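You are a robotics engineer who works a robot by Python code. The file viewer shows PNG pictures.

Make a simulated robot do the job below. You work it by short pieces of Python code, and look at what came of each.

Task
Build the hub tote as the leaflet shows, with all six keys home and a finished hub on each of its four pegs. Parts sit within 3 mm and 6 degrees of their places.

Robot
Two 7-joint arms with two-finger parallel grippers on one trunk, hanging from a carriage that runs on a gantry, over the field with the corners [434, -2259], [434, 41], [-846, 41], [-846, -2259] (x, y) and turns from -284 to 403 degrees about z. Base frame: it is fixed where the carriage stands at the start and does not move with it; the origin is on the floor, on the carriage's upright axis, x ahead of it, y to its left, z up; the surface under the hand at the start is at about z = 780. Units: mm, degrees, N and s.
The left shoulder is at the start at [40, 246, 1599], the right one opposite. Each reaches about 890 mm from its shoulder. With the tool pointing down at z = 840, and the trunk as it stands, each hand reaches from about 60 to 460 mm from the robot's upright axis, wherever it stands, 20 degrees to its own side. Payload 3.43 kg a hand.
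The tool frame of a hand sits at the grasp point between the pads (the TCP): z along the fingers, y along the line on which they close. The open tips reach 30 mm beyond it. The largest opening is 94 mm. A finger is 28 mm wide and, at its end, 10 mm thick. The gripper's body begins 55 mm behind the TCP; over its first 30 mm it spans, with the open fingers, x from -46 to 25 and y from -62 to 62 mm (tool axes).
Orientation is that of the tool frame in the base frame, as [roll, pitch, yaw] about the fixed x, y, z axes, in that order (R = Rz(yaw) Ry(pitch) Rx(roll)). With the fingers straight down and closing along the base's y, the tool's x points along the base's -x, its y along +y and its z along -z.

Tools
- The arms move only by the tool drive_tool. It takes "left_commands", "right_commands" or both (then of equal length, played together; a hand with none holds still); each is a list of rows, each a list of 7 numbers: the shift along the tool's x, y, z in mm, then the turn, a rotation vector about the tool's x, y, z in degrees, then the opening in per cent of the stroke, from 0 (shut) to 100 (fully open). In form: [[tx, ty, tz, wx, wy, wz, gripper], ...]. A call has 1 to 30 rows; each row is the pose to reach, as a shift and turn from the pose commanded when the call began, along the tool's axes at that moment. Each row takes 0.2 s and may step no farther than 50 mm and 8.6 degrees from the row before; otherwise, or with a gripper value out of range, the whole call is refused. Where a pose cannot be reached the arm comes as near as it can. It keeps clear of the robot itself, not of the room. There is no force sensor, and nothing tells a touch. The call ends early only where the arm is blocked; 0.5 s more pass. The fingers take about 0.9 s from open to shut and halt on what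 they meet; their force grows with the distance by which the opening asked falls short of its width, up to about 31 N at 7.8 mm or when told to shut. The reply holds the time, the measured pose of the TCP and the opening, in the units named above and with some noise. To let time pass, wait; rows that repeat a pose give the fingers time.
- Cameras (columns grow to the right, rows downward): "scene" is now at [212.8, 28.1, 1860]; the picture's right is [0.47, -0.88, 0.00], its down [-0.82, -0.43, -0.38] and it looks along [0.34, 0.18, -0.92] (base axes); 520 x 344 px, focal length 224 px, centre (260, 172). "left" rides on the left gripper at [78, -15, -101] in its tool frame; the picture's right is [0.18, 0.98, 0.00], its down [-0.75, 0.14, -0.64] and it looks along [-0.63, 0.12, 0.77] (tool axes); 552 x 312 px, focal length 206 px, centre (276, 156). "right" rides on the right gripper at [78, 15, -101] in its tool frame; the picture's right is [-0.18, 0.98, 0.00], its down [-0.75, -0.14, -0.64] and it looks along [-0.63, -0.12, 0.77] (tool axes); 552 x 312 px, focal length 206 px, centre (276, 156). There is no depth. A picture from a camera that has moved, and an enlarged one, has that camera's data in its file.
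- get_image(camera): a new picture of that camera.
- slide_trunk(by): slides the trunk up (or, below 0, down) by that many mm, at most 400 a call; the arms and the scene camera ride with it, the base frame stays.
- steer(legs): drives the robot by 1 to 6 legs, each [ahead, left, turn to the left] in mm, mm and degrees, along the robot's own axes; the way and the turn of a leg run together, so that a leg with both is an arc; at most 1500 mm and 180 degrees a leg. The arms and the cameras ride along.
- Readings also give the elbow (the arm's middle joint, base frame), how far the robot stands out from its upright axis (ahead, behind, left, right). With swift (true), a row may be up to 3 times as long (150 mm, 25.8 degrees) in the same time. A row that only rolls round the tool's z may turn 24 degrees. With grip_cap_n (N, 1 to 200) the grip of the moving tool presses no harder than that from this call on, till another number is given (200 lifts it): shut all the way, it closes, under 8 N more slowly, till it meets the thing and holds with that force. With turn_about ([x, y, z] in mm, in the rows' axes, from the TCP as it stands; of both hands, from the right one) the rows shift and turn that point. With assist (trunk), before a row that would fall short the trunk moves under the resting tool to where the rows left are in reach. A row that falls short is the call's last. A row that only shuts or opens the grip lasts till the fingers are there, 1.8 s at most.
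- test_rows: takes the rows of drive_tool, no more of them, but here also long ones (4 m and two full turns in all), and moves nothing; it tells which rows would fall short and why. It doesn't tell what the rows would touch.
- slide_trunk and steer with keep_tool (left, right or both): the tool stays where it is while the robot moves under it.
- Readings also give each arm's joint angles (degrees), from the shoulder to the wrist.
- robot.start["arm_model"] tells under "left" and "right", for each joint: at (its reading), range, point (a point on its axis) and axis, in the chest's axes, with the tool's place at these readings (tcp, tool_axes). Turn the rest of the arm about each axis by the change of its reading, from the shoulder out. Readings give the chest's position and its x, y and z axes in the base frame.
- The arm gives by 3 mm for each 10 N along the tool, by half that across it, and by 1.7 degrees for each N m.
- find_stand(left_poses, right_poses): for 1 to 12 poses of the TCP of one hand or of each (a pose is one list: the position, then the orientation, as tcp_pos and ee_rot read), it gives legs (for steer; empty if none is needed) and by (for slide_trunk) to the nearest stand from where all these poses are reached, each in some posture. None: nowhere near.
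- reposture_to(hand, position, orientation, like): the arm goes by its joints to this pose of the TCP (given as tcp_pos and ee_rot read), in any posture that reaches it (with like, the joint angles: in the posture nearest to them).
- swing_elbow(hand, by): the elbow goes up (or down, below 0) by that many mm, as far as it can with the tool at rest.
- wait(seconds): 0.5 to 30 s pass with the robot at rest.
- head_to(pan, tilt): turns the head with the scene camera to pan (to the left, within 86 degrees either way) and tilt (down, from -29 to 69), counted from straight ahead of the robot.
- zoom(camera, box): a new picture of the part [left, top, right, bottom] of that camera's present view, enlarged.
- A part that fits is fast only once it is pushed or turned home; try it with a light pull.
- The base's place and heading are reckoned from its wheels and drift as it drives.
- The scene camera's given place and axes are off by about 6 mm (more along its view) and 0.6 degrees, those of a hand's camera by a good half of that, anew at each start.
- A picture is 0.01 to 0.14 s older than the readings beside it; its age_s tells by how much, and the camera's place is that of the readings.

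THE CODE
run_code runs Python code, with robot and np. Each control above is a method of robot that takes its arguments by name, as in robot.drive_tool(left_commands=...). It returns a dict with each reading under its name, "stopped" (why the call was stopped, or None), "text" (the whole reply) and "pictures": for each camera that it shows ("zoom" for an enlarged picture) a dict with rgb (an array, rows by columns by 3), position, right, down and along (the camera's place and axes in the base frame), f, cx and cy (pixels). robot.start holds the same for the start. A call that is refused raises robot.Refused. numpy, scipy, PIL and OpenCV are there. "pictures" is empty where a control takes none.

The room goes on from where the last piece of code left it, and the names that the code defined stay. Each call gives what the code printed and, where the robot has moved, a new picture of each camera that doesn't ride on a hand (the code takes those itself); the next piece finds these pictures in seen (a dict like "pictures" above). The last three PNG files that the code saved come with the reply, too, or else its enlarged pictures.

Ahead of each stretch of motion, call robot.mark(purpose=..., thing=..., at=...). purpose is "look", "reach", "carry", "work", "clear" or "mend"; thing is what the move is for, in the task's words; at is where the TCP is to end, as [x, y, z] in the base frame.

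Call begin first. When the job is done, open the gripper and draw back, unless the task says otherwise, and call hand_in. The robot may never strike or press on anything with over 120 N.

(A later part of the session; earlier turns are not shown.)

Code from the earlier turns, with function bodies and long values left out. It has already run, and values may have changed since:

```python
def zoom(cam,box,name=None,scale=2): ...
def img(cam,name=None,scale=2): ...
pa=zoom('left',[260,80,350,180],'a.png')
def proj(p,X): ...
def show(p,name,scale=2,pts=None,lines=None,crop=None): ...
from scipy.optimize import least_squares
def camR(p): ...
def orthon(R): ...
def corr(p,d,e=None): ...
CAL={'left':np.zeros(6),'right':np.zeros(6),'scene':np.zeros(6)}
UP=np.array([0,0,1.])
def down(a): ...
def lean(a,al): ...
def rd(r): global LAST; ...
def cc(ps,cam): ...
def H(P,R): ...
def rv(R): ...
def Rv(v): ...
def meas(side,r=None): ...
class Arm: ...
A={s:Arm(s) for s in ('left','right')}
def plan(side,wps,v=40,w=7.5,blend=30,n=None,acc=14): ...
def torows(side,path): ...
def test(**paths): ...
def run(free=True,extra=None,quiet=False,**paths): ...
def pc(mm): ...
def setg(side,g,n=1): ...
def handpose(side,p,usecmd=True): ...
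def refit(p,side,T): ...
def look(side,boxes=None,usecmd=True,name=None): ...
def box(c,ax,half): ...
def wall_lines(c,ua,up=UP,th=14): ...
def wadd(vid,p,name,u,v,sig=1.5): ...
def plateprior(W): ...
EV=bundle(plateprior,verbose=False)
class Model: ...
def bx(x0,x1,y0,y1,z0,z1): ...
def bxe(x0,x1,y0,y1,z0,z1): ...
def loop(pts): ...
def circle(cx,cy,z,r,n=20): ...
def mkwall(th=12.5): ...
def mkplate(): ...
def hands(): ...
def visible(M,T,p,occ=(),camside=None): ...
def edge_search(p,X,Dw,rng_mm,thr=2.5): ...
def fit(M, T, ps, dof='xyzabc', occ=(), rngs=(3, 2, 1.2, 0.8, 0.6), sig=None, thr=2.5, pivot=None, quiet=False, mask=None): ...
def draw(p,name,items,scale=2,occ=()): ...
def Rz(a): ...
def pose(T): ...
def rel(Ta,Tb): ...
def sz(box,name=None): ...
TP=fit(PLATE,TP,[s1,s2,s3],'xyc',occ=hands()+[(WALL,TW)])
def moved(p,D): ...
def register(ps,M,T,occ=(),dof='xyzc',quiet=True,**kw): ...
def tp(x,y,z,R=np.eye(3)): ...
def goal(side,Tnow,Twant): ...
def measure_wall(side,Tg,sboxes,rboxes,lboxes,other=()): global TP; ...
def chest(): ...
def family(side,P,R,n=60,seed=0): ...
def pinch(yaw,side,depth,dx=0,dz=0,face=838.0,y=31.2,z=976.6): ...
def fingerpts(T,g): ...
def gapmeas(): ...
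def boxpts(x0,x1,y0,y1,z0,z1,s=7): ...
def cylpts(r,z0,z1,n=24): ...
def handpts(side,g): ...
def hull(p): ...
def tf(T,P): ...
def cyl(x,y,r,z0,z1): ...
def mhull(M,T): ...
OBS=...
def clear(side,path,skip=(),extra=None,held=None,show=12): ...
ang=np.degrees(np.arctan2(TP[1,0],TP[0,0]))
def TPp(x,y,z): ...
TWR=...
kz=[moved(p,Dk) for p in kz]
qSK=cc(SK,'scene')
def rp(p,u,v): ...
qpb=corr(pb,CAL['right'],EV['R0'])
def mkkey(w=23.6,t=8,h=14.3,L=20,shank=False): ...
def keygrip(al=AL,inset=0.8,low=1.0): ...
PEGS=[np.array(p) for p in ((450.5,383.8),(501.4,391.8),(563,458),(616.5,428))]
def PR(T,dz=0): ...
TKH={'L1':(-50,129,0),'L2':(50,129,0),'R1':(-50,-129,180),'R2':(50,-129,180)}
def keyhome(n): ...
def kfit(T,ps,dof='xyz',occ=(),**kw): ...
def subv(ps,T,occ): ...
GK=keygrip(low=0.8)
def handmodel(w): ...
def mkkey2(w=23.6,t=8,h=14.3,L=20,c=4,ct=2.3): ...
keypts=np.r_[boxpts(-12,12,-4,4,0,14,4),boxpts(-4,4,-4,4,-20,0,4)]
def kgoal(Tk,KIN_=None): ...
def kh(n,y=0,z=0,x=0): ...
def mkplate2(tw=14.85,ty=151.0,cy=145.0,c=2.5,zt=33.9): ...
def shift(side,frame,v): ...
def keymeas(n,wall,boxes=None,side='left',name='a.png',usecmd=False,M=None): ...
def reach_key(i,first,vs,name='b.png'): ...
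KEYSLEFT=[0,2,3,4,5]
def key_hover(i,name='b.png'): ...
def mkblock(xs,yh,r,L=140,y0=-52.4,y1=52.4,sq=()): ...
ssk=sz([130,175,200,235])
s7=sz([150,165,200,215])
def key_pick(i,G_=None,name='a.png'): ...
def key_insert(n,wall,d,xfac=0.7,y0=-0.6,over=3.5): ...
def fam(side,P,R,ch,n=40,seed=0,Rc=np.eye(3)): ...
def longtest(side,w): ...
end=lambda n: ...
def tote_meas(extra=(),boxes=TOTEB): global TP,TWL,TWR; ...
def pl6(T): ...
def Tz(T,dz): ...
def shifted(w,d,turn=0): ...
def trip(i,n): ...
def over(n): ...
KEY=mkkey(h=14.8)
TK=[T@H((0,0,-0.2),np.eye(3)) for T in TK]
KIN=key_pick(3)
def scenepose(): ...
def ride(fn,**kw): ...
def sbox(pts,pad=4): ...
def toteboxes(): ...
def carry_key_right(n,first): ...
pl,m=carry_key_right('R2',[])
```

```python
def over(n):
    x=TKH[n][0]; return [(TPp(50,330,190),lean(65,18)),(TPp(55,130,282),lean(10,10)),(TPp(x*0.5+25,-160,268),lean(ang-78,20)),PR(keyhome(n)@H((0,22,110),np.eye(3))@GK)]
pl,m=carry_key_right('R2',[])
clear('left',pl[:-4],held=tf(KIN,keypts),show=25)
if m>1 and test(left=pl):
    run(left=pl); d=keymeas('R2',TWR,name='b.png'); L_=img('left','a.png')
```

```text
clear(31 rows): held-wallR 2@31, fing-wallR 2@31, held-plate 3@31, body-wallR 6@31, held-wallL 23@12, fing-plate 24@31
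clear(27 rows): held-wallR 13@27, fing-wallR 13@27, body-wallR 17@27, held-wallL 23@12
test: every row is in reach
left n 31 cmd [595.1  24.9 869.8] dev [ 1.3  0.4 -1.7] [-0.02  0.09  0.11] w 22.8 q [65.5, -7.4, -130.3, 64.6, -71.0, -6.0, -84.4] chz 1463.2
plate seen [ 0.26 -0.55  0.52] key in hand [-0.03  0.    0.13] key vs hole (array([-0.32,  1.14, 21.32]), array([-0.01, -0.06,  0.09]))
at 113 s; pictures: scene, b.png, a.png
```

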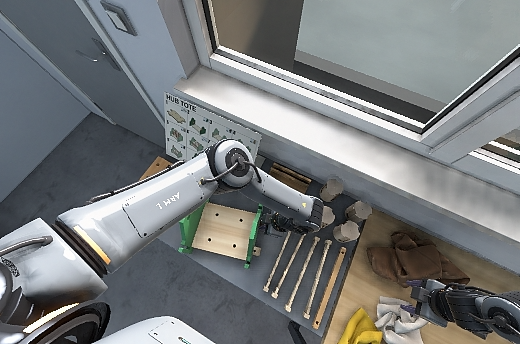

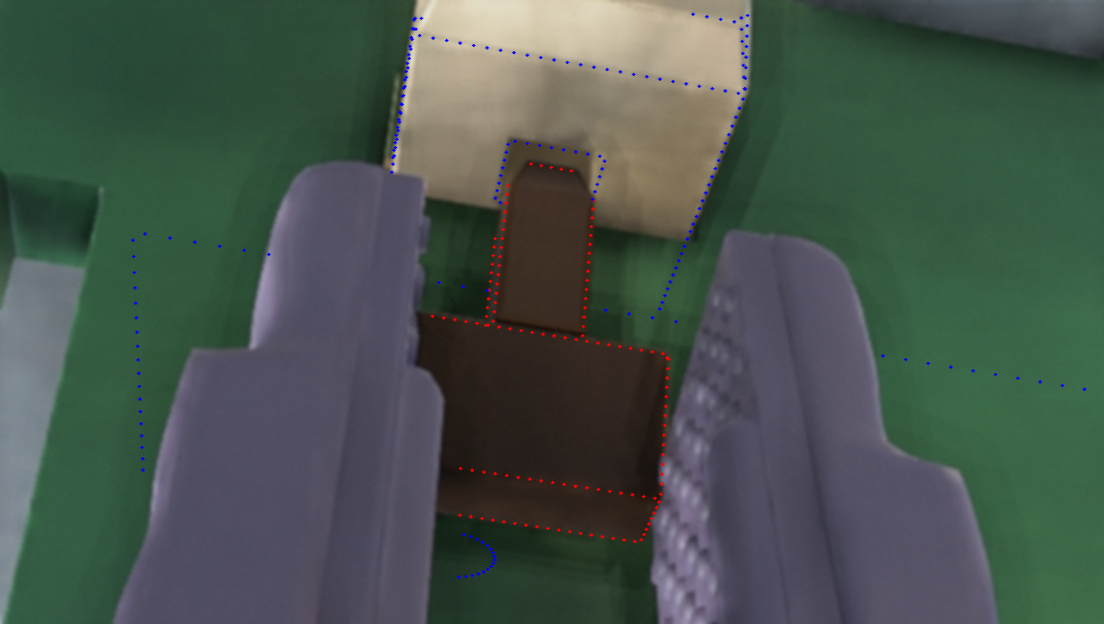

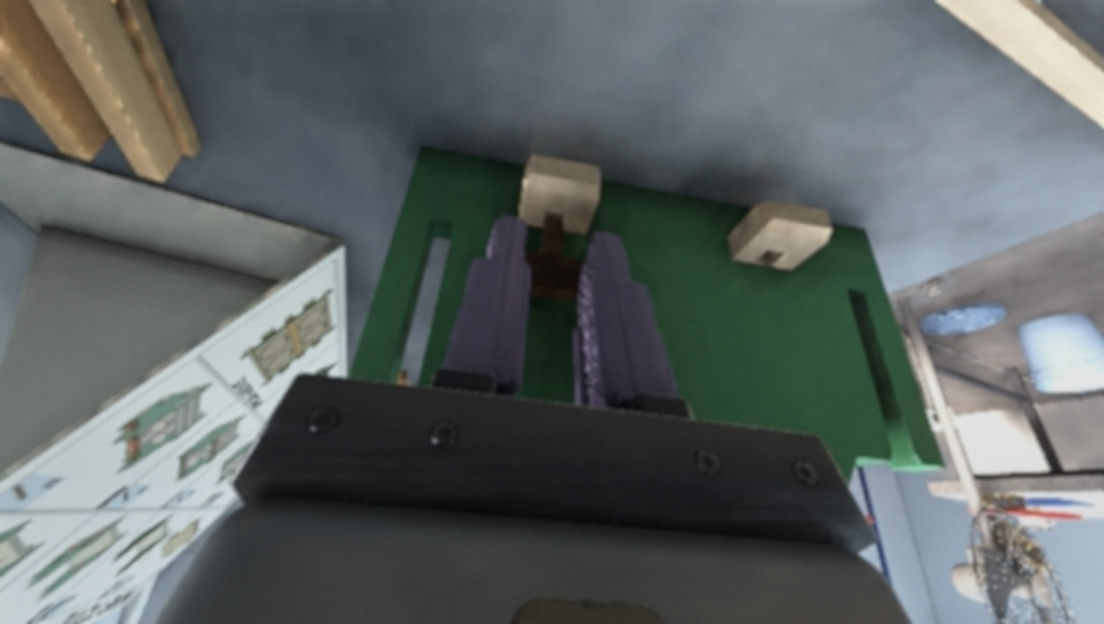

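```python
d=key_insert('R2',TWR,d,y0=0.0,over=3.0)
```

```text
left n 4 cmd [595.   26.1 860.4] dev [-0.8  0.2 -0.1] [0.05 0.1  0.18] w 22.8 q [64.3, -8.0, -131.0, 62.5, -70.3, -5.9, -85.2] chz 1463.2
plate seen [-0.18 -0.02  1.71] key in hand [-0.09  0.    0.1 ] key vs hole (array([ 0.25, -0.33, 12.64]), array([-0.13, -0.11,  0.08]))
left n 4 cmd [595.1  26.1 844.8] dev [ 0.5 -0.9  2.5] [0.32 0.27 0.02] w 22.8 q [61.2, -8.2, -128.8, 57.7, -71.2, -8.0, -88.8] chz 1462.8
plate seen [ 0.8  -0.98  0.84] key in hand [ 0.01 -0.    0.14] key vs hole (array([-0.02, -0.02,  0.08]), array([-0.39, -0.17,  0.  ]))
at 115 s; pictures: scene, a.png
```

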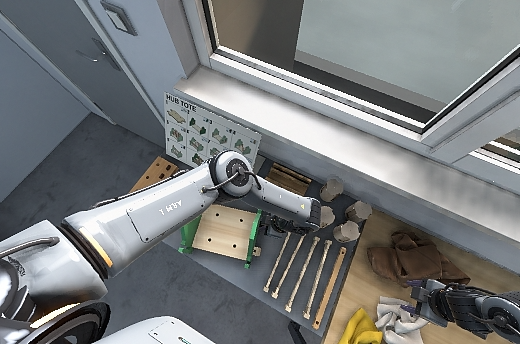

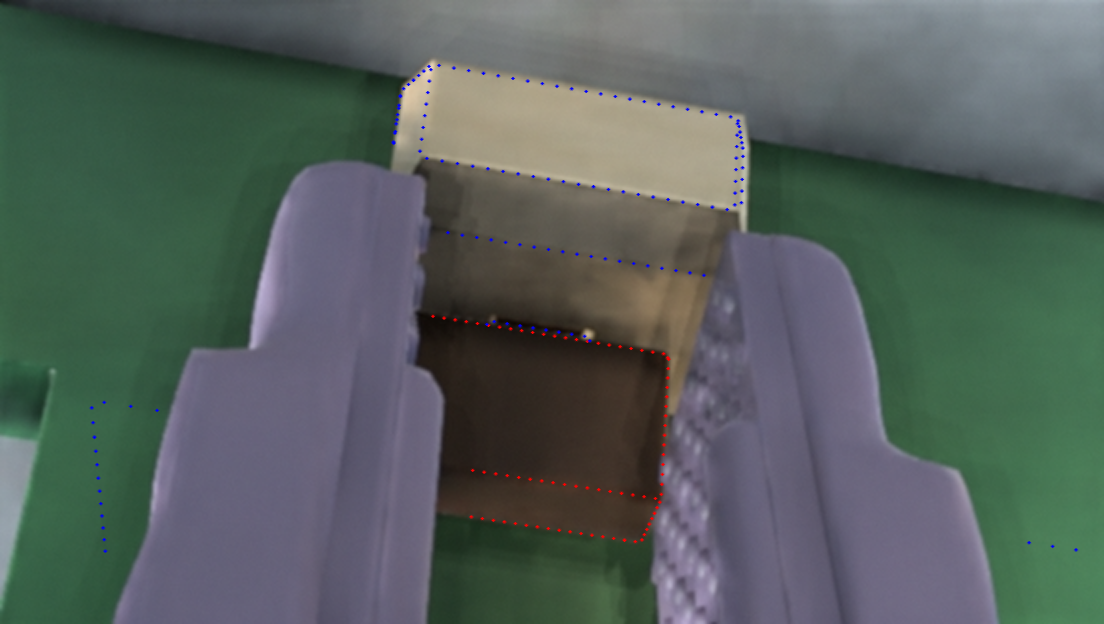

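```python
def key_release(n):
    K=keyhome(n); robot.mark(purpose='clear',thing='key',at=[float(v) for v in shift('left',K,(0,14,26))[0]])
    run(left=plan('left',[shift('left',K,(0,0,2.0))],v=4),free=False,quiet=True); run(left=setg('left',pc(32)),free=False,quiet=True); OBS['key'+n]=mhull(KEY,K); return K
K=key_release('R2')
o=over('R2')[::-1]
robot.mark(purpose='reach',thing='key',at=[float(v) for v in (TK[0]@GK)[:3,3]])
w=[shift('left',K,(0,12,24))]+o+[(*PR(TK[0]@GK,60),pc(32)),PR(TK[0]@GK,18)]
pl=plan('left',w,v=[14,35,40,40,40,40,20],blend=[8,20,35,35,35,25,0]); m=clear('left',pl[2:],show=20,extra={'keys':sum([mhull(KEY,TK[j]) for j in KEYSLEFT],[])})
if m>2 and test(left=pl):
    run(left=pl); ss=tote_meas(boxes=toteboxes()); show(ss[1],'b.png')
    KIN=key_pick(0)
```

```text
clear(30 rows): fing-wallR 8@1, fing-keys 9@30, fing-keyR2 10@1, body-wallR 11@1, fing-block 19@30, fing-plate 20@1
test: every row is in reach
left n 32 cmd [390.7 545.1 859.5] dev [ 1.4 -1.1 -0.2] [-0.1  -0.09 -0.18] w 31.8 q [40.0, 77.6, -121.6, 67.9, -7.7, 35.8, 3.6] chz 1463.4
plate moved (array([ 0.02, -0.89,  0.  ]), array([ 0.  ,  0.  , -0.09]))
  wall (array([ -0.47, 118.02,   0.  ]), array([0.05, 0.  , 0.02]))
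  wall (array([   0.43, -116.9 ,    0.  ]), array([ 0.12, -0.  ,  0.02]))
key seen at [-0.4   0.   -2.11]
left n 3 cmd [389.7 545.2 839. ] dev [-0.  -0.6  0.4] [-0.1   0.   -0.22] w 31.8 q [35.7, 73.9, -120.5, 63.3, -3.8, 36.9, 6.2] chz 1463.4
left n 1 cmd [389.7 545.2 839. ] dev [ 0.4 -0.2  0.9] [-0.1   0.09  0.04] w 23.0 q [35.6, 74.0, -120.3, 63.4, -3.8, 36.9, 6.5] chz 1463.4
in hand [ 0.24  0.4  -0.34]
at 126 s; pictures: scene, b.png, a.png
```

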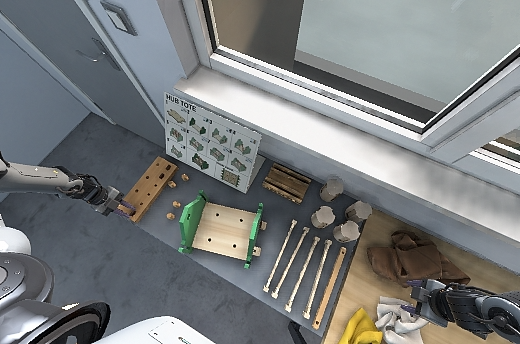

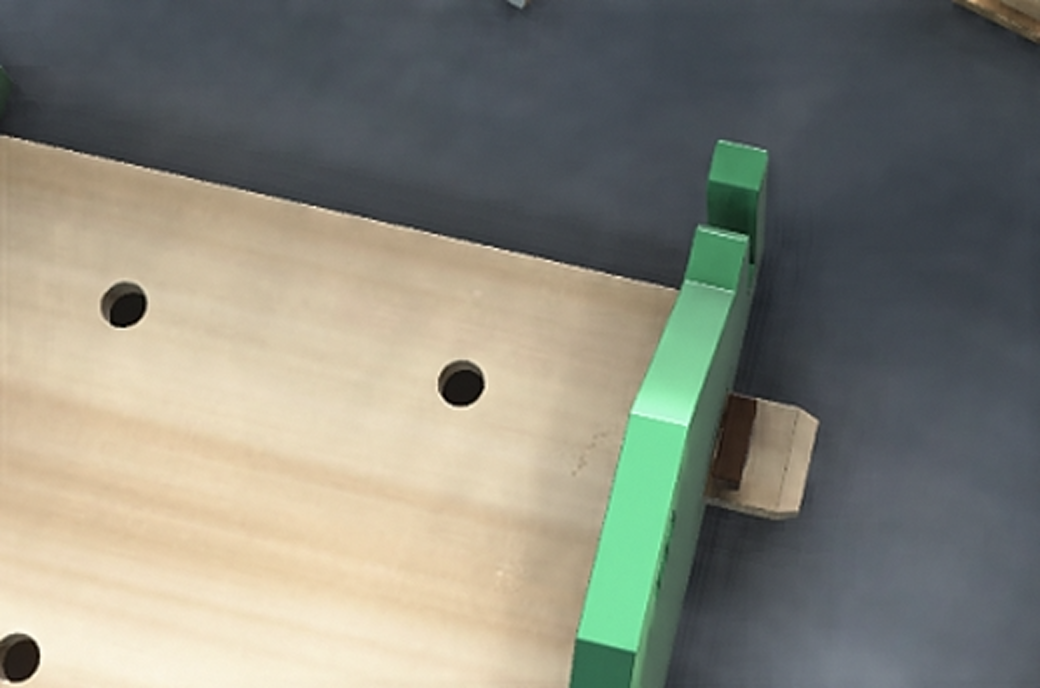

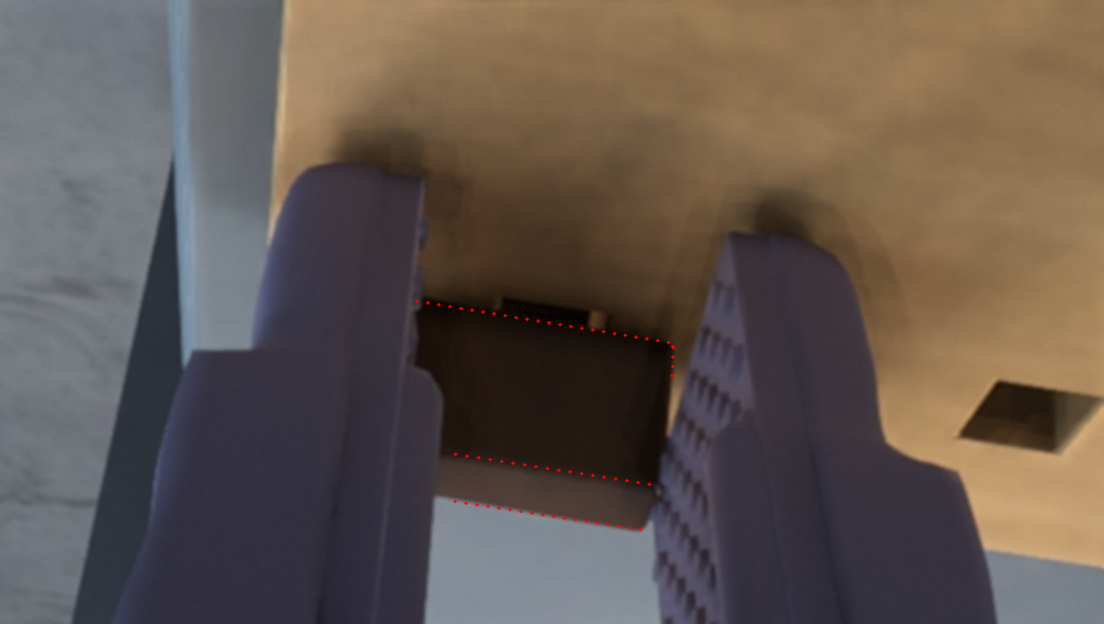

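```python
robot.mark(purpose='carry',thing='key',at=[float(v) for v in kgoal(kh('R1'))[0]])
w=[(A['left'].P+UP*40,None)]+over('R1')+[kgoal(kh('R1',7,40)),kgoal(kh('R1',0.8,23))]
pl=plan('left',w,v=[12,40,40,40,40,25,8],blend=[10,35,35,35,20,6,0]); m=clear('left',pl[3:-4],held=tf(KIN,keypts),show=25,skip=[('block','held'),('block','fing')])
if m>6 and test(left=pl):
    run(left=pl); d=keymeas('R1',TWR,name='b.png')
    if np.abs(d[:2]).max()<2.5 and 20<d[2]<26: d=key_insert('R1',TWR,d,y0=-0.1,over=3.0)
```

```text
clear(27 rows): held-wallR 7@23, fing-wallR 14@27, body-wallR 17@27, held-wallL 21@14
test: every row is in reach
left n 34 cmd [498.8  -1.2 870.9] dev [ 0.1 -0.4  0.2] [-0.24  0.13 -0.16] w 23.0 q [63.9, -10.3, -132.1, 78.2, -71.9, -10.4, -68.1] chz 1462.8
plate seen [ 0.22 -0.65  0.83] key in hand [-0.15  0.   -0.13] key vs hole (array([-0.35,  0.68, 22.7 ]), array([ 0.19, -0.19, -0.11]))
left n 3 cmd [498.3  -0.5 862.1] dev [ 0.3 -0.2 -0.7] [-0.09  0.05 -0.18] w 23.0 q [62.7, -10.7, -132.9, 76.3, -71.1, -10.5, -69.0] chz 1462.8
plate seen [ 0.17 -0.67  1.02] key in hand [-0.2  -0.   -0.21] key vs hole (array([ 0.01, -0.63, 13.21]), array([ 0.15, -0.04, -0.15]))
left n 4 cmd [498.3  -0.5 845.9] dev [-0.3  0.4  2.6] [0.49 0.2  0.02] w 23.0 q [59.0, -10.4, -130.9, 71.4, -72.5, -12.9, -72.6] chz 1464.2
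plate seen [-0.04 -0.18  1.11] key in hand [-0.29  0.    0.1 ] key vs hole (array([-0.18, -0.73,  0.09]), array([-0.38, -0.07, -0.08]))
at 136 s; pictures: scene, b.png, a.png
```

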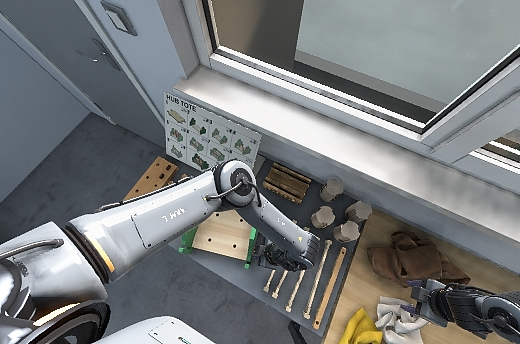

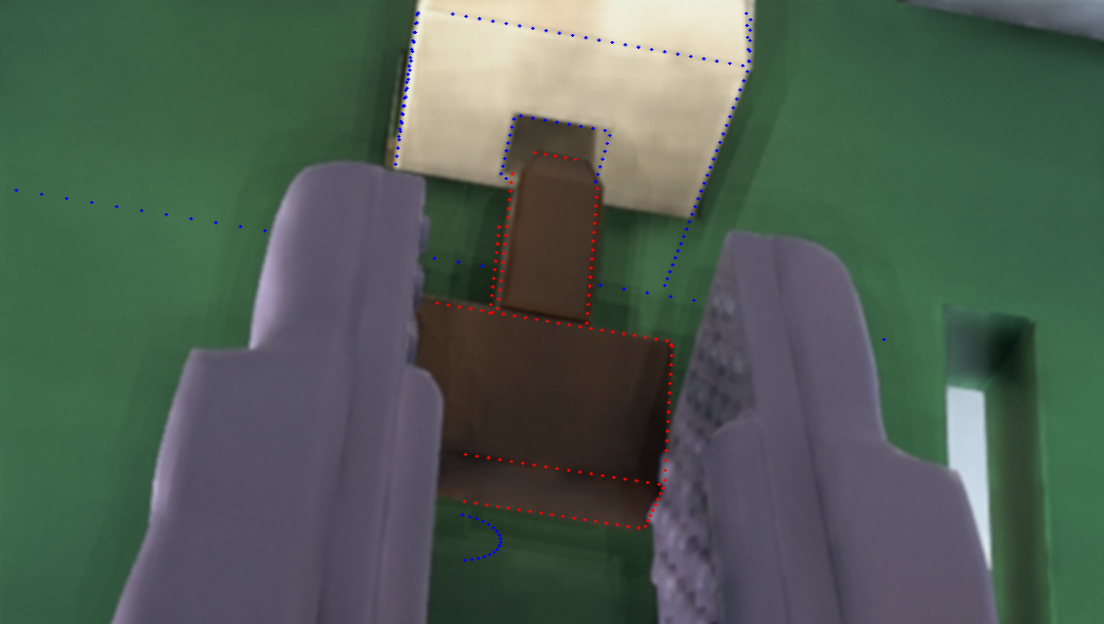

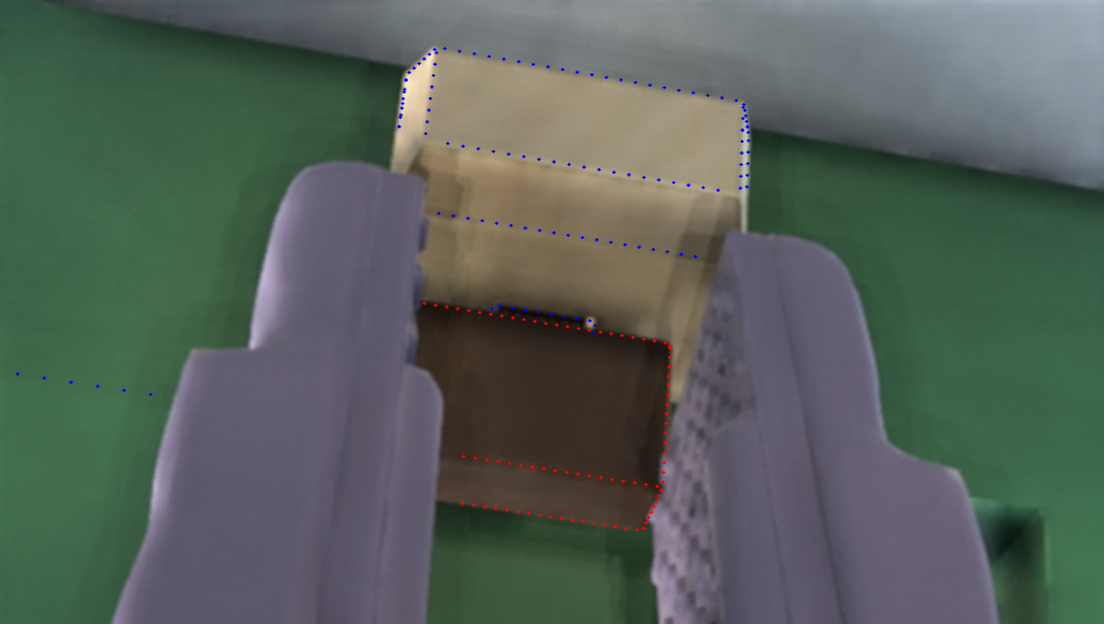

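```python
def fit(M,T,ps,dof='xyzabc',occ=(),rngs=(3,2,1.2,0.8,0.6),sig=None,thr=2.5,pivot=None,quiet=False,mask=None):
    idx=['xyzabc'.index(c) for c in dof]; pv=np.zeros(3) if pivot is None else np.array(pivot,float); x=np.zeros(len(idx)); T0=T.copy()
    def TT(x):
        v=np.zeros(6);v[idx]=x; R=Rv(v[3:]); return T0@H(v[:3]+pv-R@pv,R)
    Ms=[M(p,T) if callable(M) else M for p in ps]
    for rg in rngs:
        T=TT(x); data=[]
        for p,m in zip(ps,Ms):
            ok=visible(m,T,p,occ)
            if mask is not None: ok&=mask(m.P)
            if ok.sum()==0: continue
            X=m.P[ok]@T[:3,:3].T+T[:3,3]; q,n,good,ppm=edge_search(p,X,m.D[ok]@T[:3,:3].T,rg,thr); data.append((p,m.P[ok][good],q[good],n[good],ppm[good]))
        def f(x):
            T=TT(x); r=np.concatenate([((proj(p,P@T[:3,:3].T+T[:3,3])-q)*n).sum(1)/ppm for p,P,q,n,ppm in data])
            c=max(rg*0.3,0.2); r=np.sign(r)*c*np.sqrt(np.log1p((r/c)**2)); return np.r_[r/0.3,x/(np.array(sig) if sig is not None else 20)]
        sol=least_squares(f,x); x=sol.x
    T=TT(x); res=np.concatenate([((proj(p,P@T[:3,:3].T+T[:3,3])-q)*n).sum(1)/ppm for p,P,q,n,ppm in data]); sd=np.sqrt(np.diag(np.linalg.inv(sol.jac.T@sol.jac)))
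    global FITQ; FITQ=(len(res),float(np.median(abs(res))))
    if not quiet: print('fit',dof,x.round(2),'sd',sd.round(2),'n',len(res),'med',np.median(abs(res)).round(2))
    return T
_draw=draw
def draw(p,name,items,scale=2,occ=()): return _draw(p,name,[(M(p,T) if callable(M) else M,T) for M,T in items],scale,occ)
def ring(r,z,n=32): return [(r*np.cos(a),r*np.sin(a),z) for a in np.linspace(0,2*np.pi,n,endpoint=False)]
def sil(c,r,z0,z1):
    a=np.arctan2(c[1],c[0]); b=np.arccos(min(1,r/np.hypot(c[0],c[1])))
    return [((r*np.cos(a+s*b),r*np.sin(a+s*b),z0),(r*np.cos(a+s*b),r*np.sin(a+s*b),z1)) for s in (-1,1)]
def mkpeg(rb=10.9,rt=8.0,zt=34.2,zs=27.5,ls=13.8,rs=5.95,rc=4.5):
    def M(p,T):
        c=tf(np.linalg.inv(T),[p['position']])[0]
        ed=loop(ring(rt,zt))+loop(ring(rb,0))+sil(c,rb,0,zs)+sil(c,rs,-ls+3,0)+loop(ring(rc,-ls))
        return Model([ring(rb,0)+ring(rb,zs)+ring(rt,zt),ring(rs,1)+ring(rs,-ls+3)+ring(rc,-ls)],ed,step=1.0)
    return M
PEG=mkpeg()
pv=[qpb,corr(pa,CAL['left'],EV['L0']),kz[2],kz[3]]+qSK+[s7,ssk]
TPEG=[]
for i,p_ in enumerate(PEGS):
    T=fit(PEG,H((*p_,793.8),np.eye(3)),[x for x in pv if not (i<2 and any(x is y for y in qSK))],'xyz',rngs=(4,2.5,1.5,0.8,0.5)); print(T[:3,3].round(2)); TPEG.append(T)
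draw(qpb,'a.png',[(PEG,T) for T in TPEG]); draw(kz[3],'b.png',[(PEG,T) for T in TPEG])
HOLES={'a':(-50,-50),'b':(50,-50),'c':(-50,50),'d':(50,50)}
ang=np.degrees(np.arctan2(TP[1,0],TP[0,0])); RPG=down(ang)
def pegtrip(i,h):
    x,y=HOLES[h]; P=TPEG[i][:3,3]*[1,1,0]; xm=np.sign(x)*62
    o=[(TPp(xm,165,240),RPG),(TPp(x,y+(10 if y>0 else 40),235),RPG)]
    return [(P+UP*900,RPG),(P+UP*836,RPG),(P+UP*900,RPG)]+o+[(TPp(x,y,76),RPG)]+o[::-1]
K=keyhome('R1'); first=[shift('left',K,(0,12,24)),over('R1')[3],over('R1')[2],(TPp(-20,140,275),down(ang))]
w=first+pegtrip(0,'a')+pegtrip(1,'c')+pegtrip(2,'b')[:6]
print(longtest('left',w)); print(longtest('left',first+pegtrip(3,'b')+pegtrip(2,'d')))
```

```text
fit xyz [-0.1  -0.05  0.04] sd [0.03 0.05 0.11] n 460 med 0.14
[450.4  383.75 793.84]
fit xyz [ 0.14  0.12 -0.66] sd [0.03 0.04 0.08] n 653 med 0.18
[501.54 391.92 793.14]
fit xyz [ 1.58  3.72 -0.24] sd [0.02 0.04 0.08] n 945 med 0.12
[564.58 461.72 793.56]
fit xyz [-0.82  1.94 -1.05] sd [0.03 0.04 0.06] n 803 med 0.14
[615.68 429.94 792.75]
every row is in reach
every row is in reach
at 136 s; pictures: scene, a.png, b.png
```

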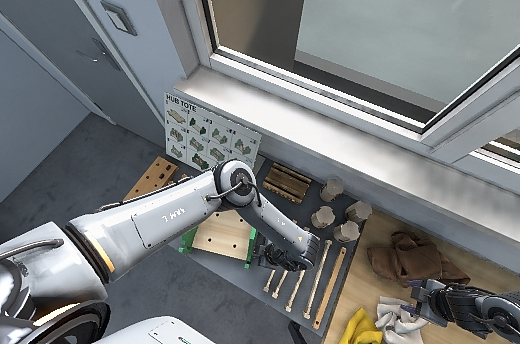

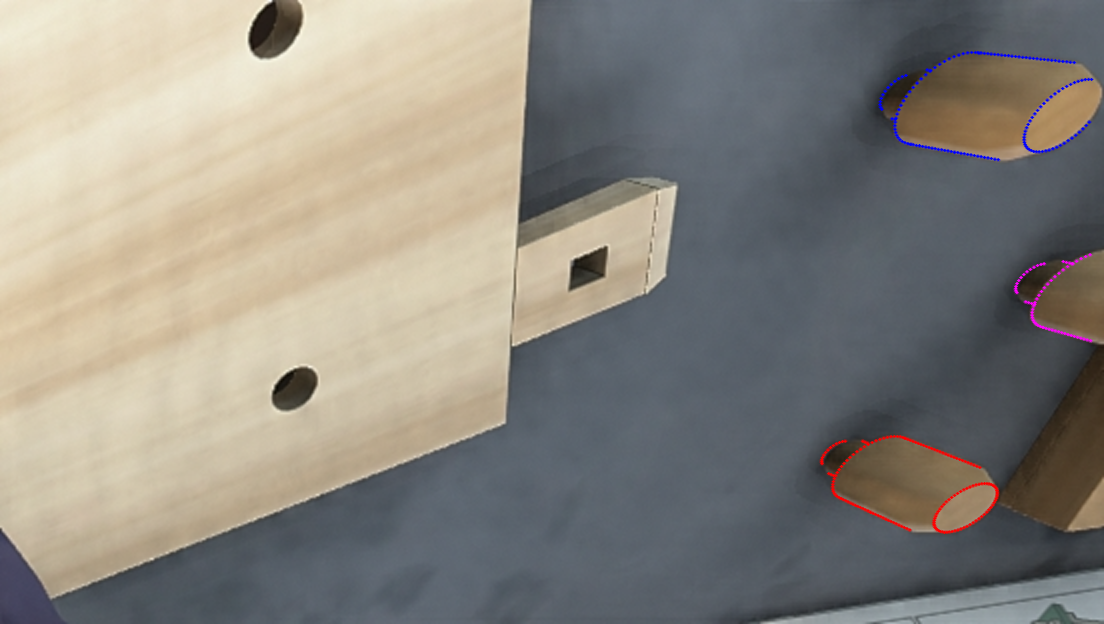

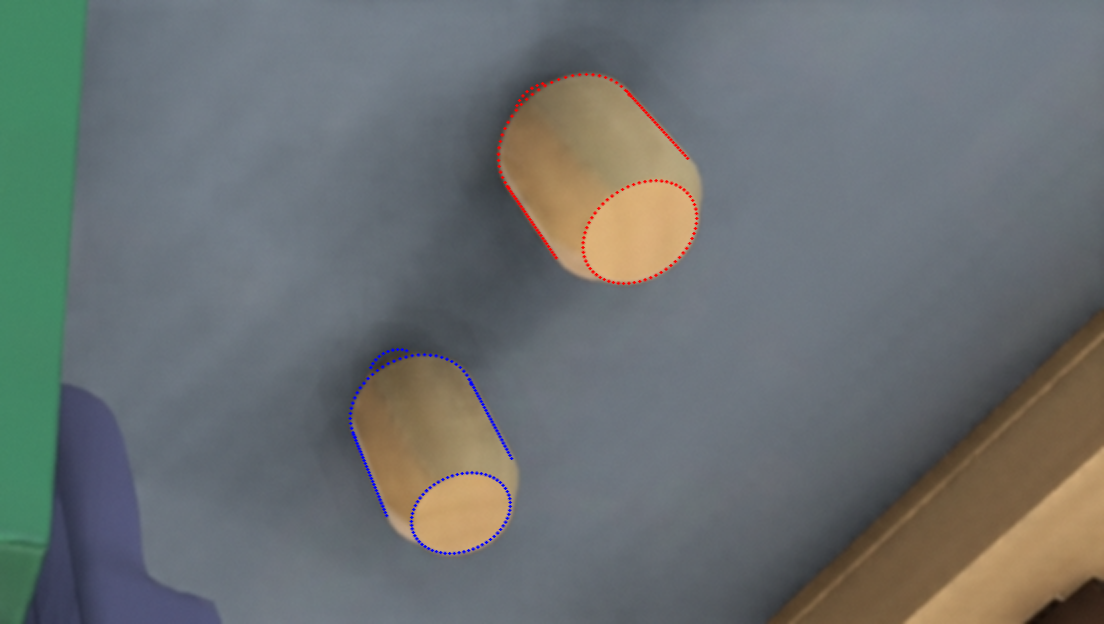

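```python
PEG=mkpeg(ls=13.0); TPEG=[H((T[0,3],T[1,3],793.3),np.eye(3)) for T in TPEG]
for i,T in enumerate(TPEG): OBS['peg%d'%i]=cyl(T[0,3],T[1,3],11,780,828)
K=key_release('R1')
OBS['keysleft']=sum([mhull(KEY,TK[j]) for j in KEYSLEFT],[])
def pegpos(i,z): return np.array([TPEG[i][0,3],TPEG[i][1,3],z])
robot.mark(purpose='reach',thing='peg',at=[float(v) for v in pegpos(0,835)])
w=[shift('left',K,(0,12,24)),over('R1')[3],(TPp(-50,-160,250),lean(ang-78,20)),(TPp(-45,120,262),down(ang-10)),(pegpos(0,960),RPG,pc(40)),(pegpos(0,868),RPG)]
pl=plan('left',w,v=[14,35,40,40,40,25],blend=[8,20,35,40,30,0]); m=clear('left',pl[2:],show=25)
def peg_hover(i,name='a.png'):
    zl,TL=look('left',[[215,60,345,170]]); q=cc(zl[1:],'left'); T=fit(PEG,TPEG[i],q,'xy',occ=hands(),rngs=(3,2,1.2,0.7,0.5),quiet=True)
    print('peg seen at',(T[:3,3]-TPEG[i][:3,3]).round(2),FITQ); draw(q[0],name,[(PEG,T)],occ=hands()); return T,TL
if m>6 and test(left=pl):
    run(left=pl); ss=tote_meas(boxes=toteboxes()); Tq,TL=peg_hover(0); show(ss[3],'b.png')
```

```text
clear(23 rows): fing-wallR 8@1, fing-wallL 8@16, fing-peg0 10@23, fing-keyR1 10@1, body-wallR 11@1, fing-plate 21@1
test: every row is in reach
left n 25 cmd [450.4 383.8 868. ] dev [ 0.1 -2.3 -0.7] [0.05 0.22 0.06] w 40.1 q [53.5, 74.5, -121.8, 104.3, -24.5, -22.4, -56.7] chz 1462.5
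plate moved (array([-0.2, -0. ,  0. ]), array([ 0.  ,  0.  , -0.05]))
  wall (array([ -0.41, 118.12,   0.  ]), array([0.06, 0.  , 0.06]))
  wall (array([   0.58, -116.92,    0.  ]), array([0.12, 0.  , 0.  ]))
numpy/_core/fromnumeric.py:3860: RuntimeWarning: Mean of empty slice.
  return _methods._mean(a, axis=axis, dtype=dtype,
numpy/_core/_methods.py:144: RuntimeWarning: invalid value encountered in scalar divide
  ret = ret.dtype.type(ret / rcount)
peg seen at [0. 0. 0.] (0, nan)
at 142 s; pictures: scene, a.png, b.png
```

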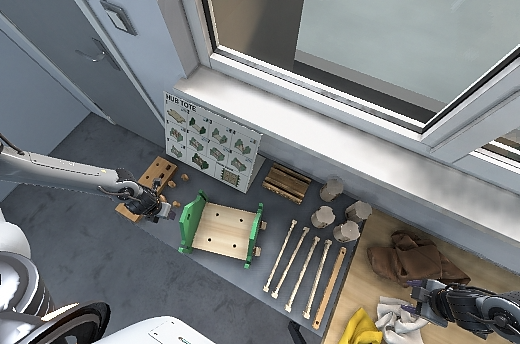

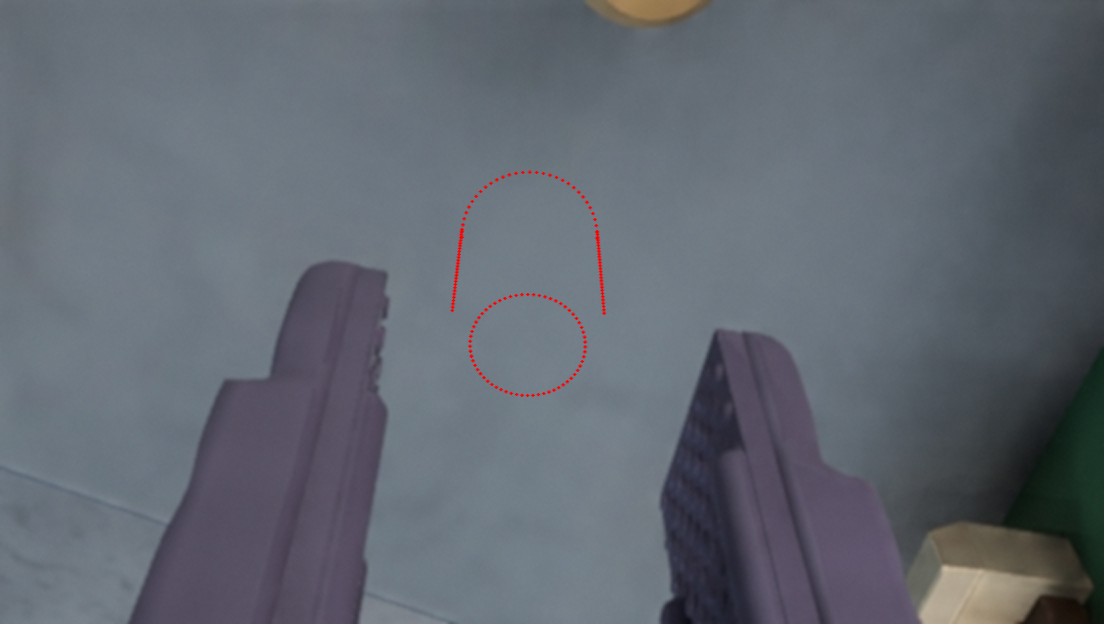

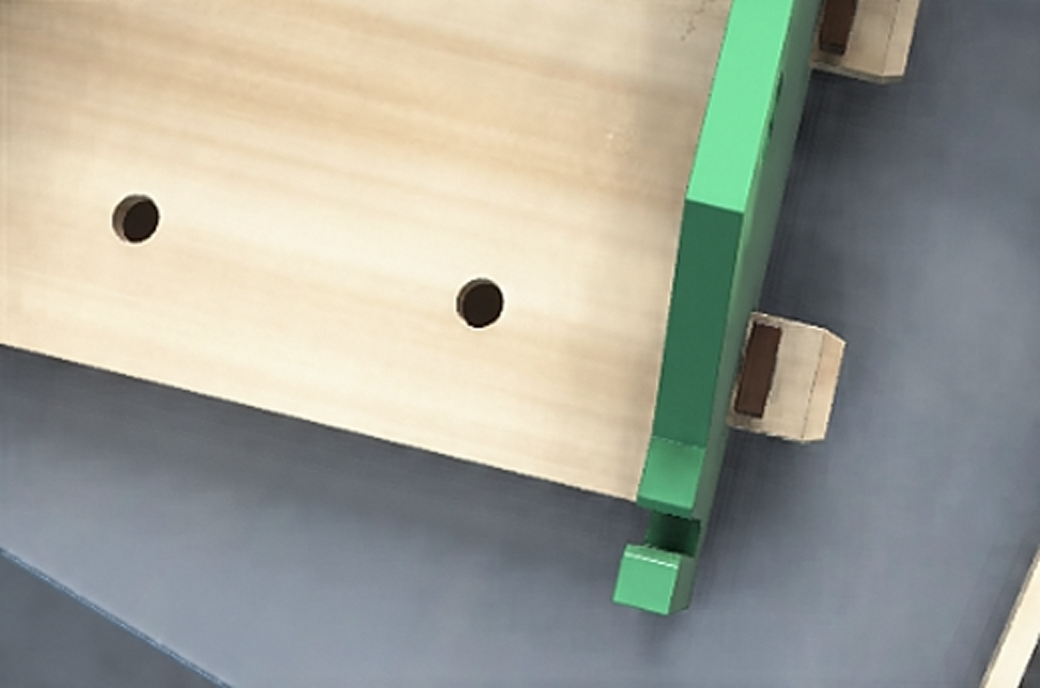

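```python
L_=img('left','a.png'); sc=zoom('scene',[135,165,215,245],'b.png'); sc=zoom('scene',[60,150,260,344],'c.png')
```

```text
at 142 s; pictures: a.png, b.png, c.png
```

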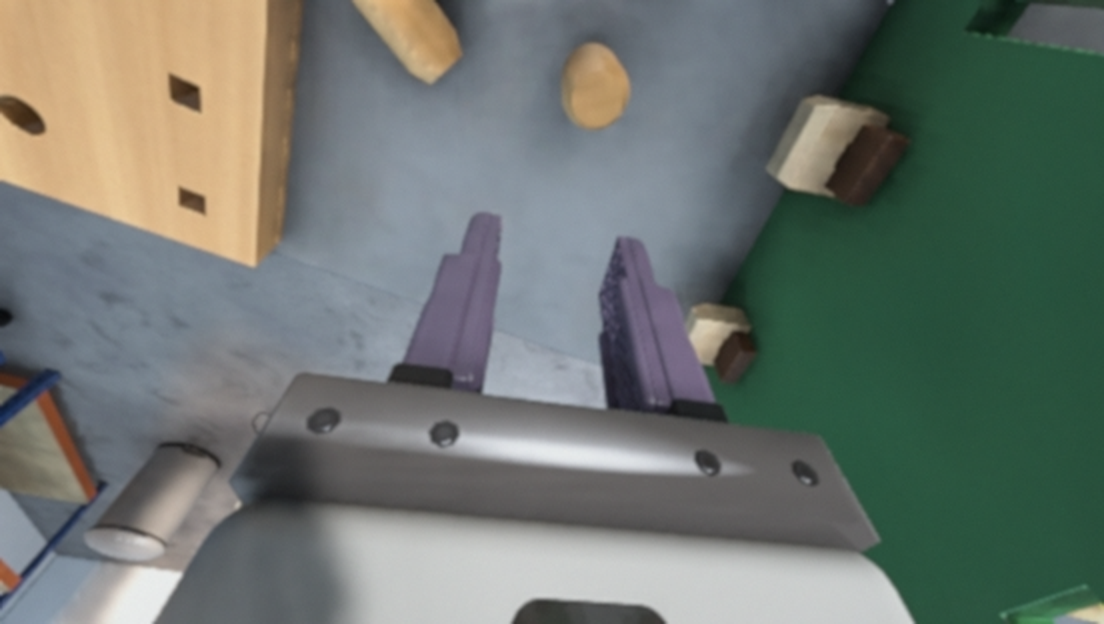

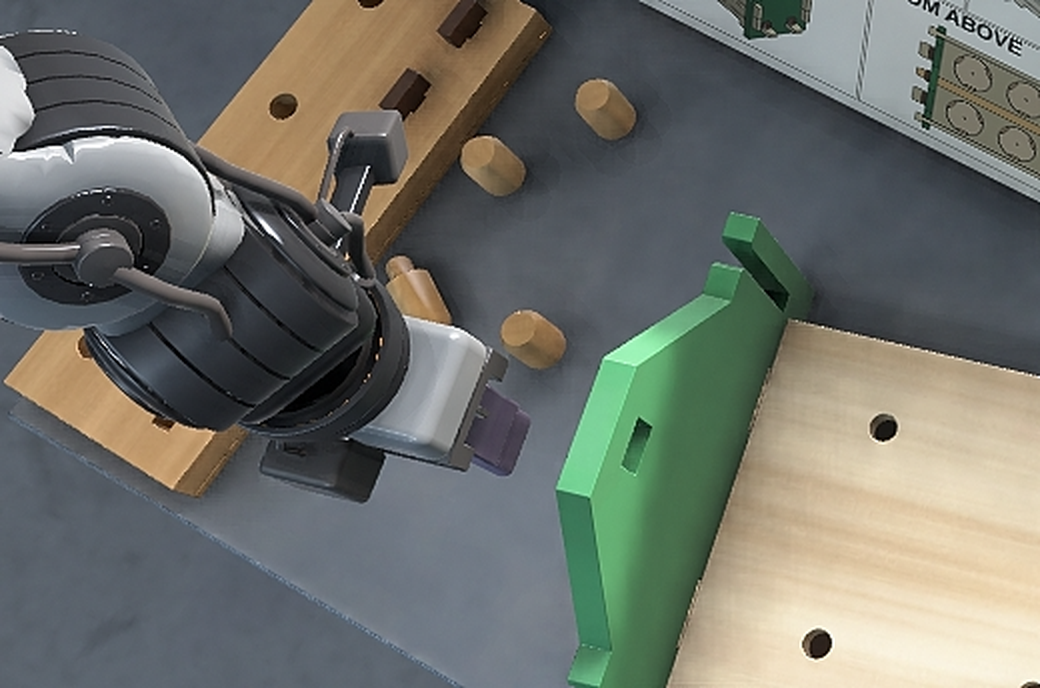

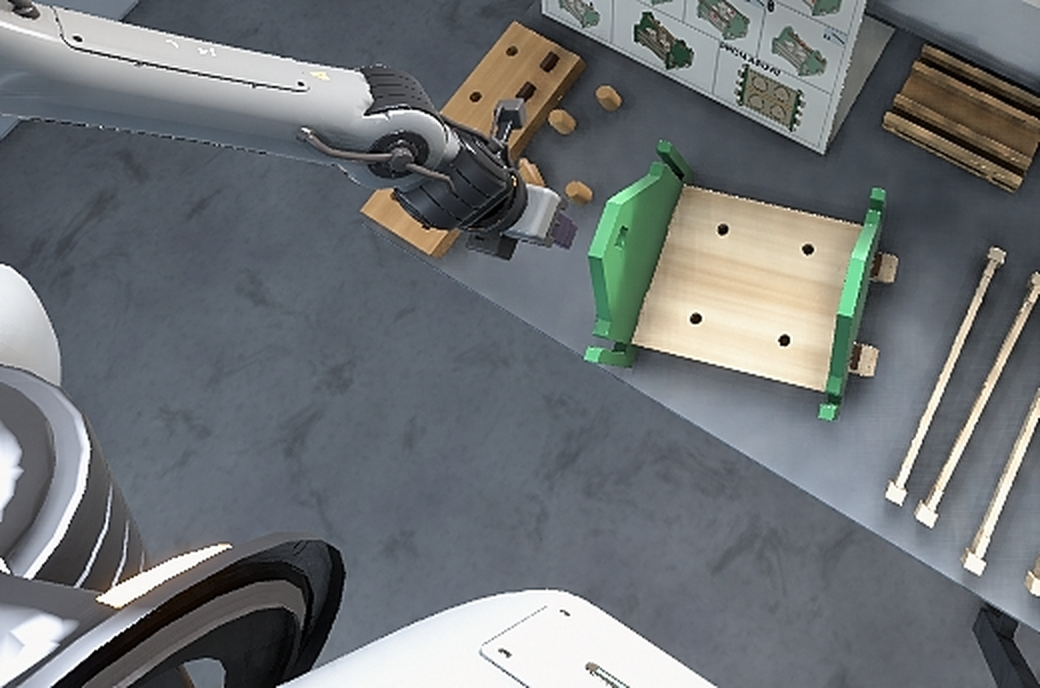

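```python
for T,g in pl[-11:]: print(T[:3,3].round(),round(g),end=' | ')
print(); print(LAST['text'])
zl,TL=look('left',[[150,0,260,62],[255,0,345,75]]); q=cc(zl[1:],'left'); show(q[0],'a.png')
s8=sz([158,178,196,204]); show(s8,'b.png')
print(rel(TPEG[1],fit(PEG,TPEG[1],[q[1],s8],'xy',occ=hands())))
show(corr(seen['scene'],CAL['scene']),'c.png',scale=2)
```

```text
[ 446.  215. 1040.] 34 | [ 440.  243. 1039.] 34 | [ 437.  273. 1032.] 35 | [ 440.  307. 1012.] 37 | [444. 340. 990.] 39 | [448. 370. 968.] 42 | [450. 382. 945.] 43 | [450. 384. 920.] 43 | [450. 384. 895.] 43 | [450. 384. 875.] 43 | [450. 384. 868.] 43 | 
t: 142.2
left_tcp_pos: [450.5, 381.5, 867.3]
left_ee_rot: [-179.9, 0.2, 14.9]
left_grip_width: 40.1
left_joint angles: [53.5, 74.5, -121.8, 104.3, -24.5, -22.4, -56.7]
left_elbow: [370.0, 511.9, 1380.7]
right_tcp_pos: [590.2, -456.0, 976.0]
right_ee_rot: [-179.9, -0.3, -89.9]
right_grip_width: 60.2
right_joint angles: [81.9, 69.0, -124.4, 107.8, -50.2, -14.8, 34.4]
right_elbow: [433.6, -605.9, 1424.0]
left joints allow a turn about the tool's z of: [120.0, -230.0]
trunk travel left (down, up): [-616.0, 165.0]
robot x, y, heading: [250.2, -51.3, -0.2]
stands out: [411.0, 94.0, 639.0, 631.0]
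chest position: [247.6, -53.6, 1462.5]
chest axes: [[1.0, 0.0015, 0.0], [-0.0015, 1.0, 0.0], [0.0, 0.0, 1.0]]
head pan, tilt: [28.0, 67.5]
fit xy [0.98 0.71] sd [0.04 0.04] n 170 med 0.05
(array([0.98, 0.71, 0.  ]), array([0., 0., 0.]))
at 142 s; pictures: a.png, b.png, c.png
```

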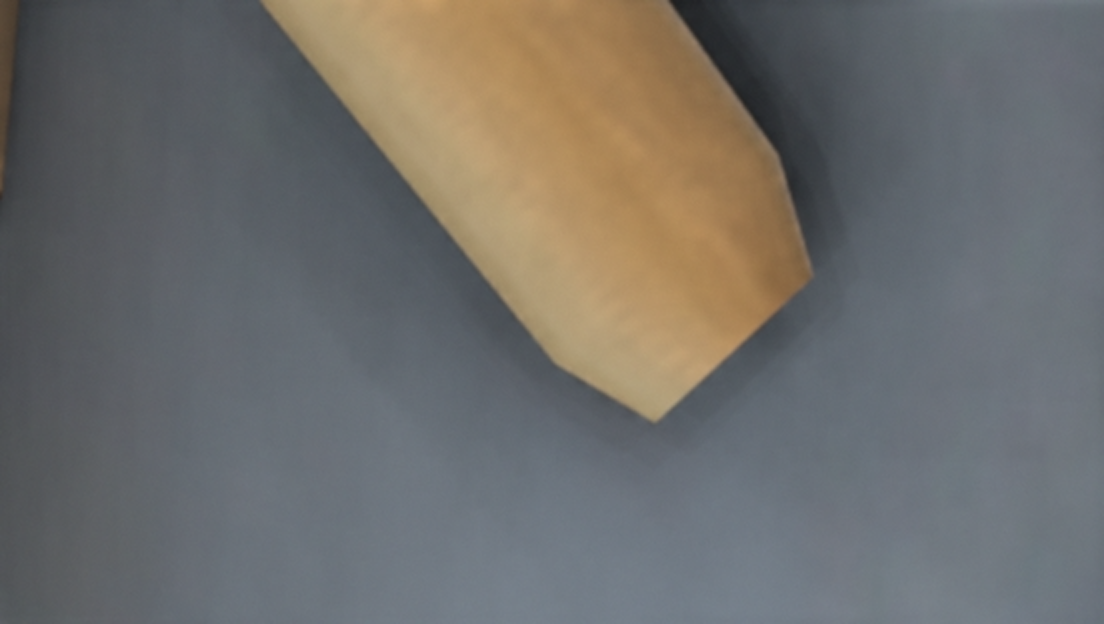

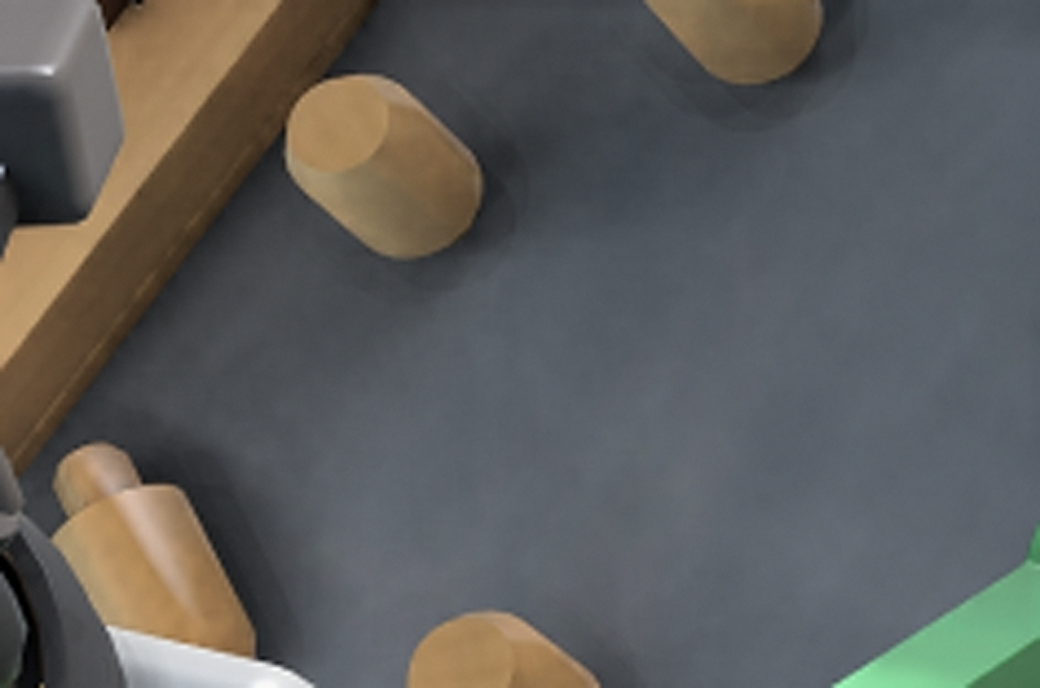

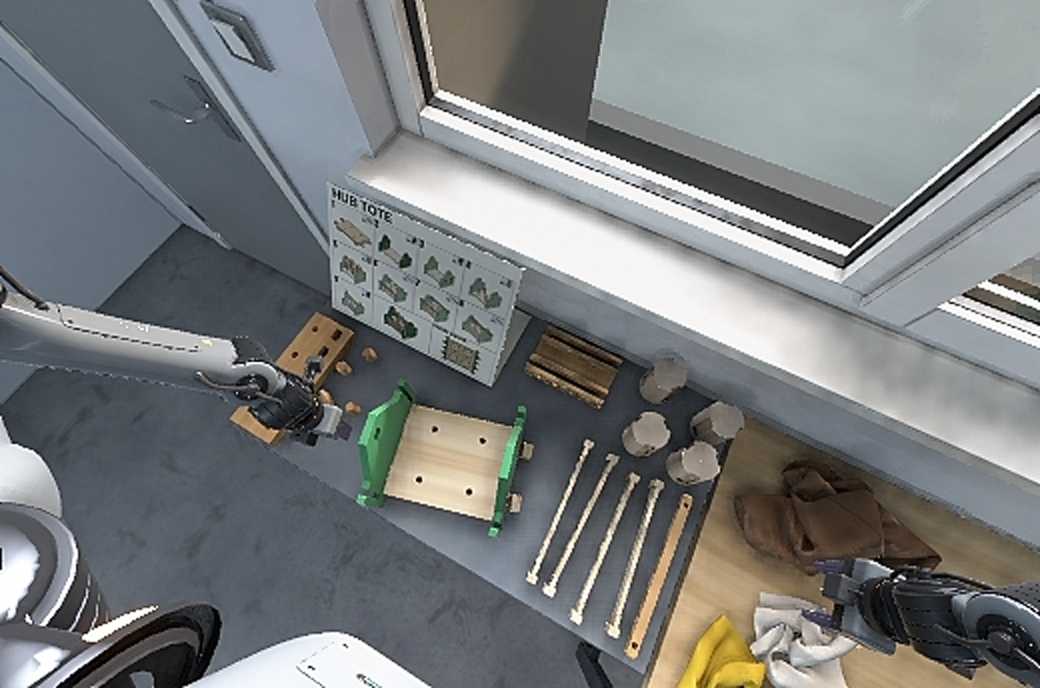

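```python
TPEG[1]=H((502.3,392.4,793.3),np.eye(3)); OBS['peg0']=[hull(bx(480,535,425,490,780,803))]
robot.mark(purpose='reach',thing='peg',at=[float(v) for v in pegpos(1,835)])
pl=plan('left',[(pegpos(1,880)-[25,4,0],RPG),(pegpos(1,872),RPG)],v=12,acc=6,blend=12); clear('left',pl,show=20)
run(left=pl); Tq,TL=peg_hover(1)
zl,_=look('left',[[130,20,260,130]]); q=cc(zl[1:],'left'); show(q[0],'b.png')
```

```text
clear(7 rows): fing-peg1 14@7
left n 7 cmd [502.3 392.4 872. ] dev [ 0.3 -0.8  0.2] [ 0.05  0.22 -0.04] w 40.1 q [56.5, 71.6, -118.1, 98.9, -31.1, -17.8, -55.0] chz 1462.5
peg seen at [-0.68 -0.09  0.  ] (148, 0.028009256137719013)
at 144 s; pictures: scene, a.png, b.png
```

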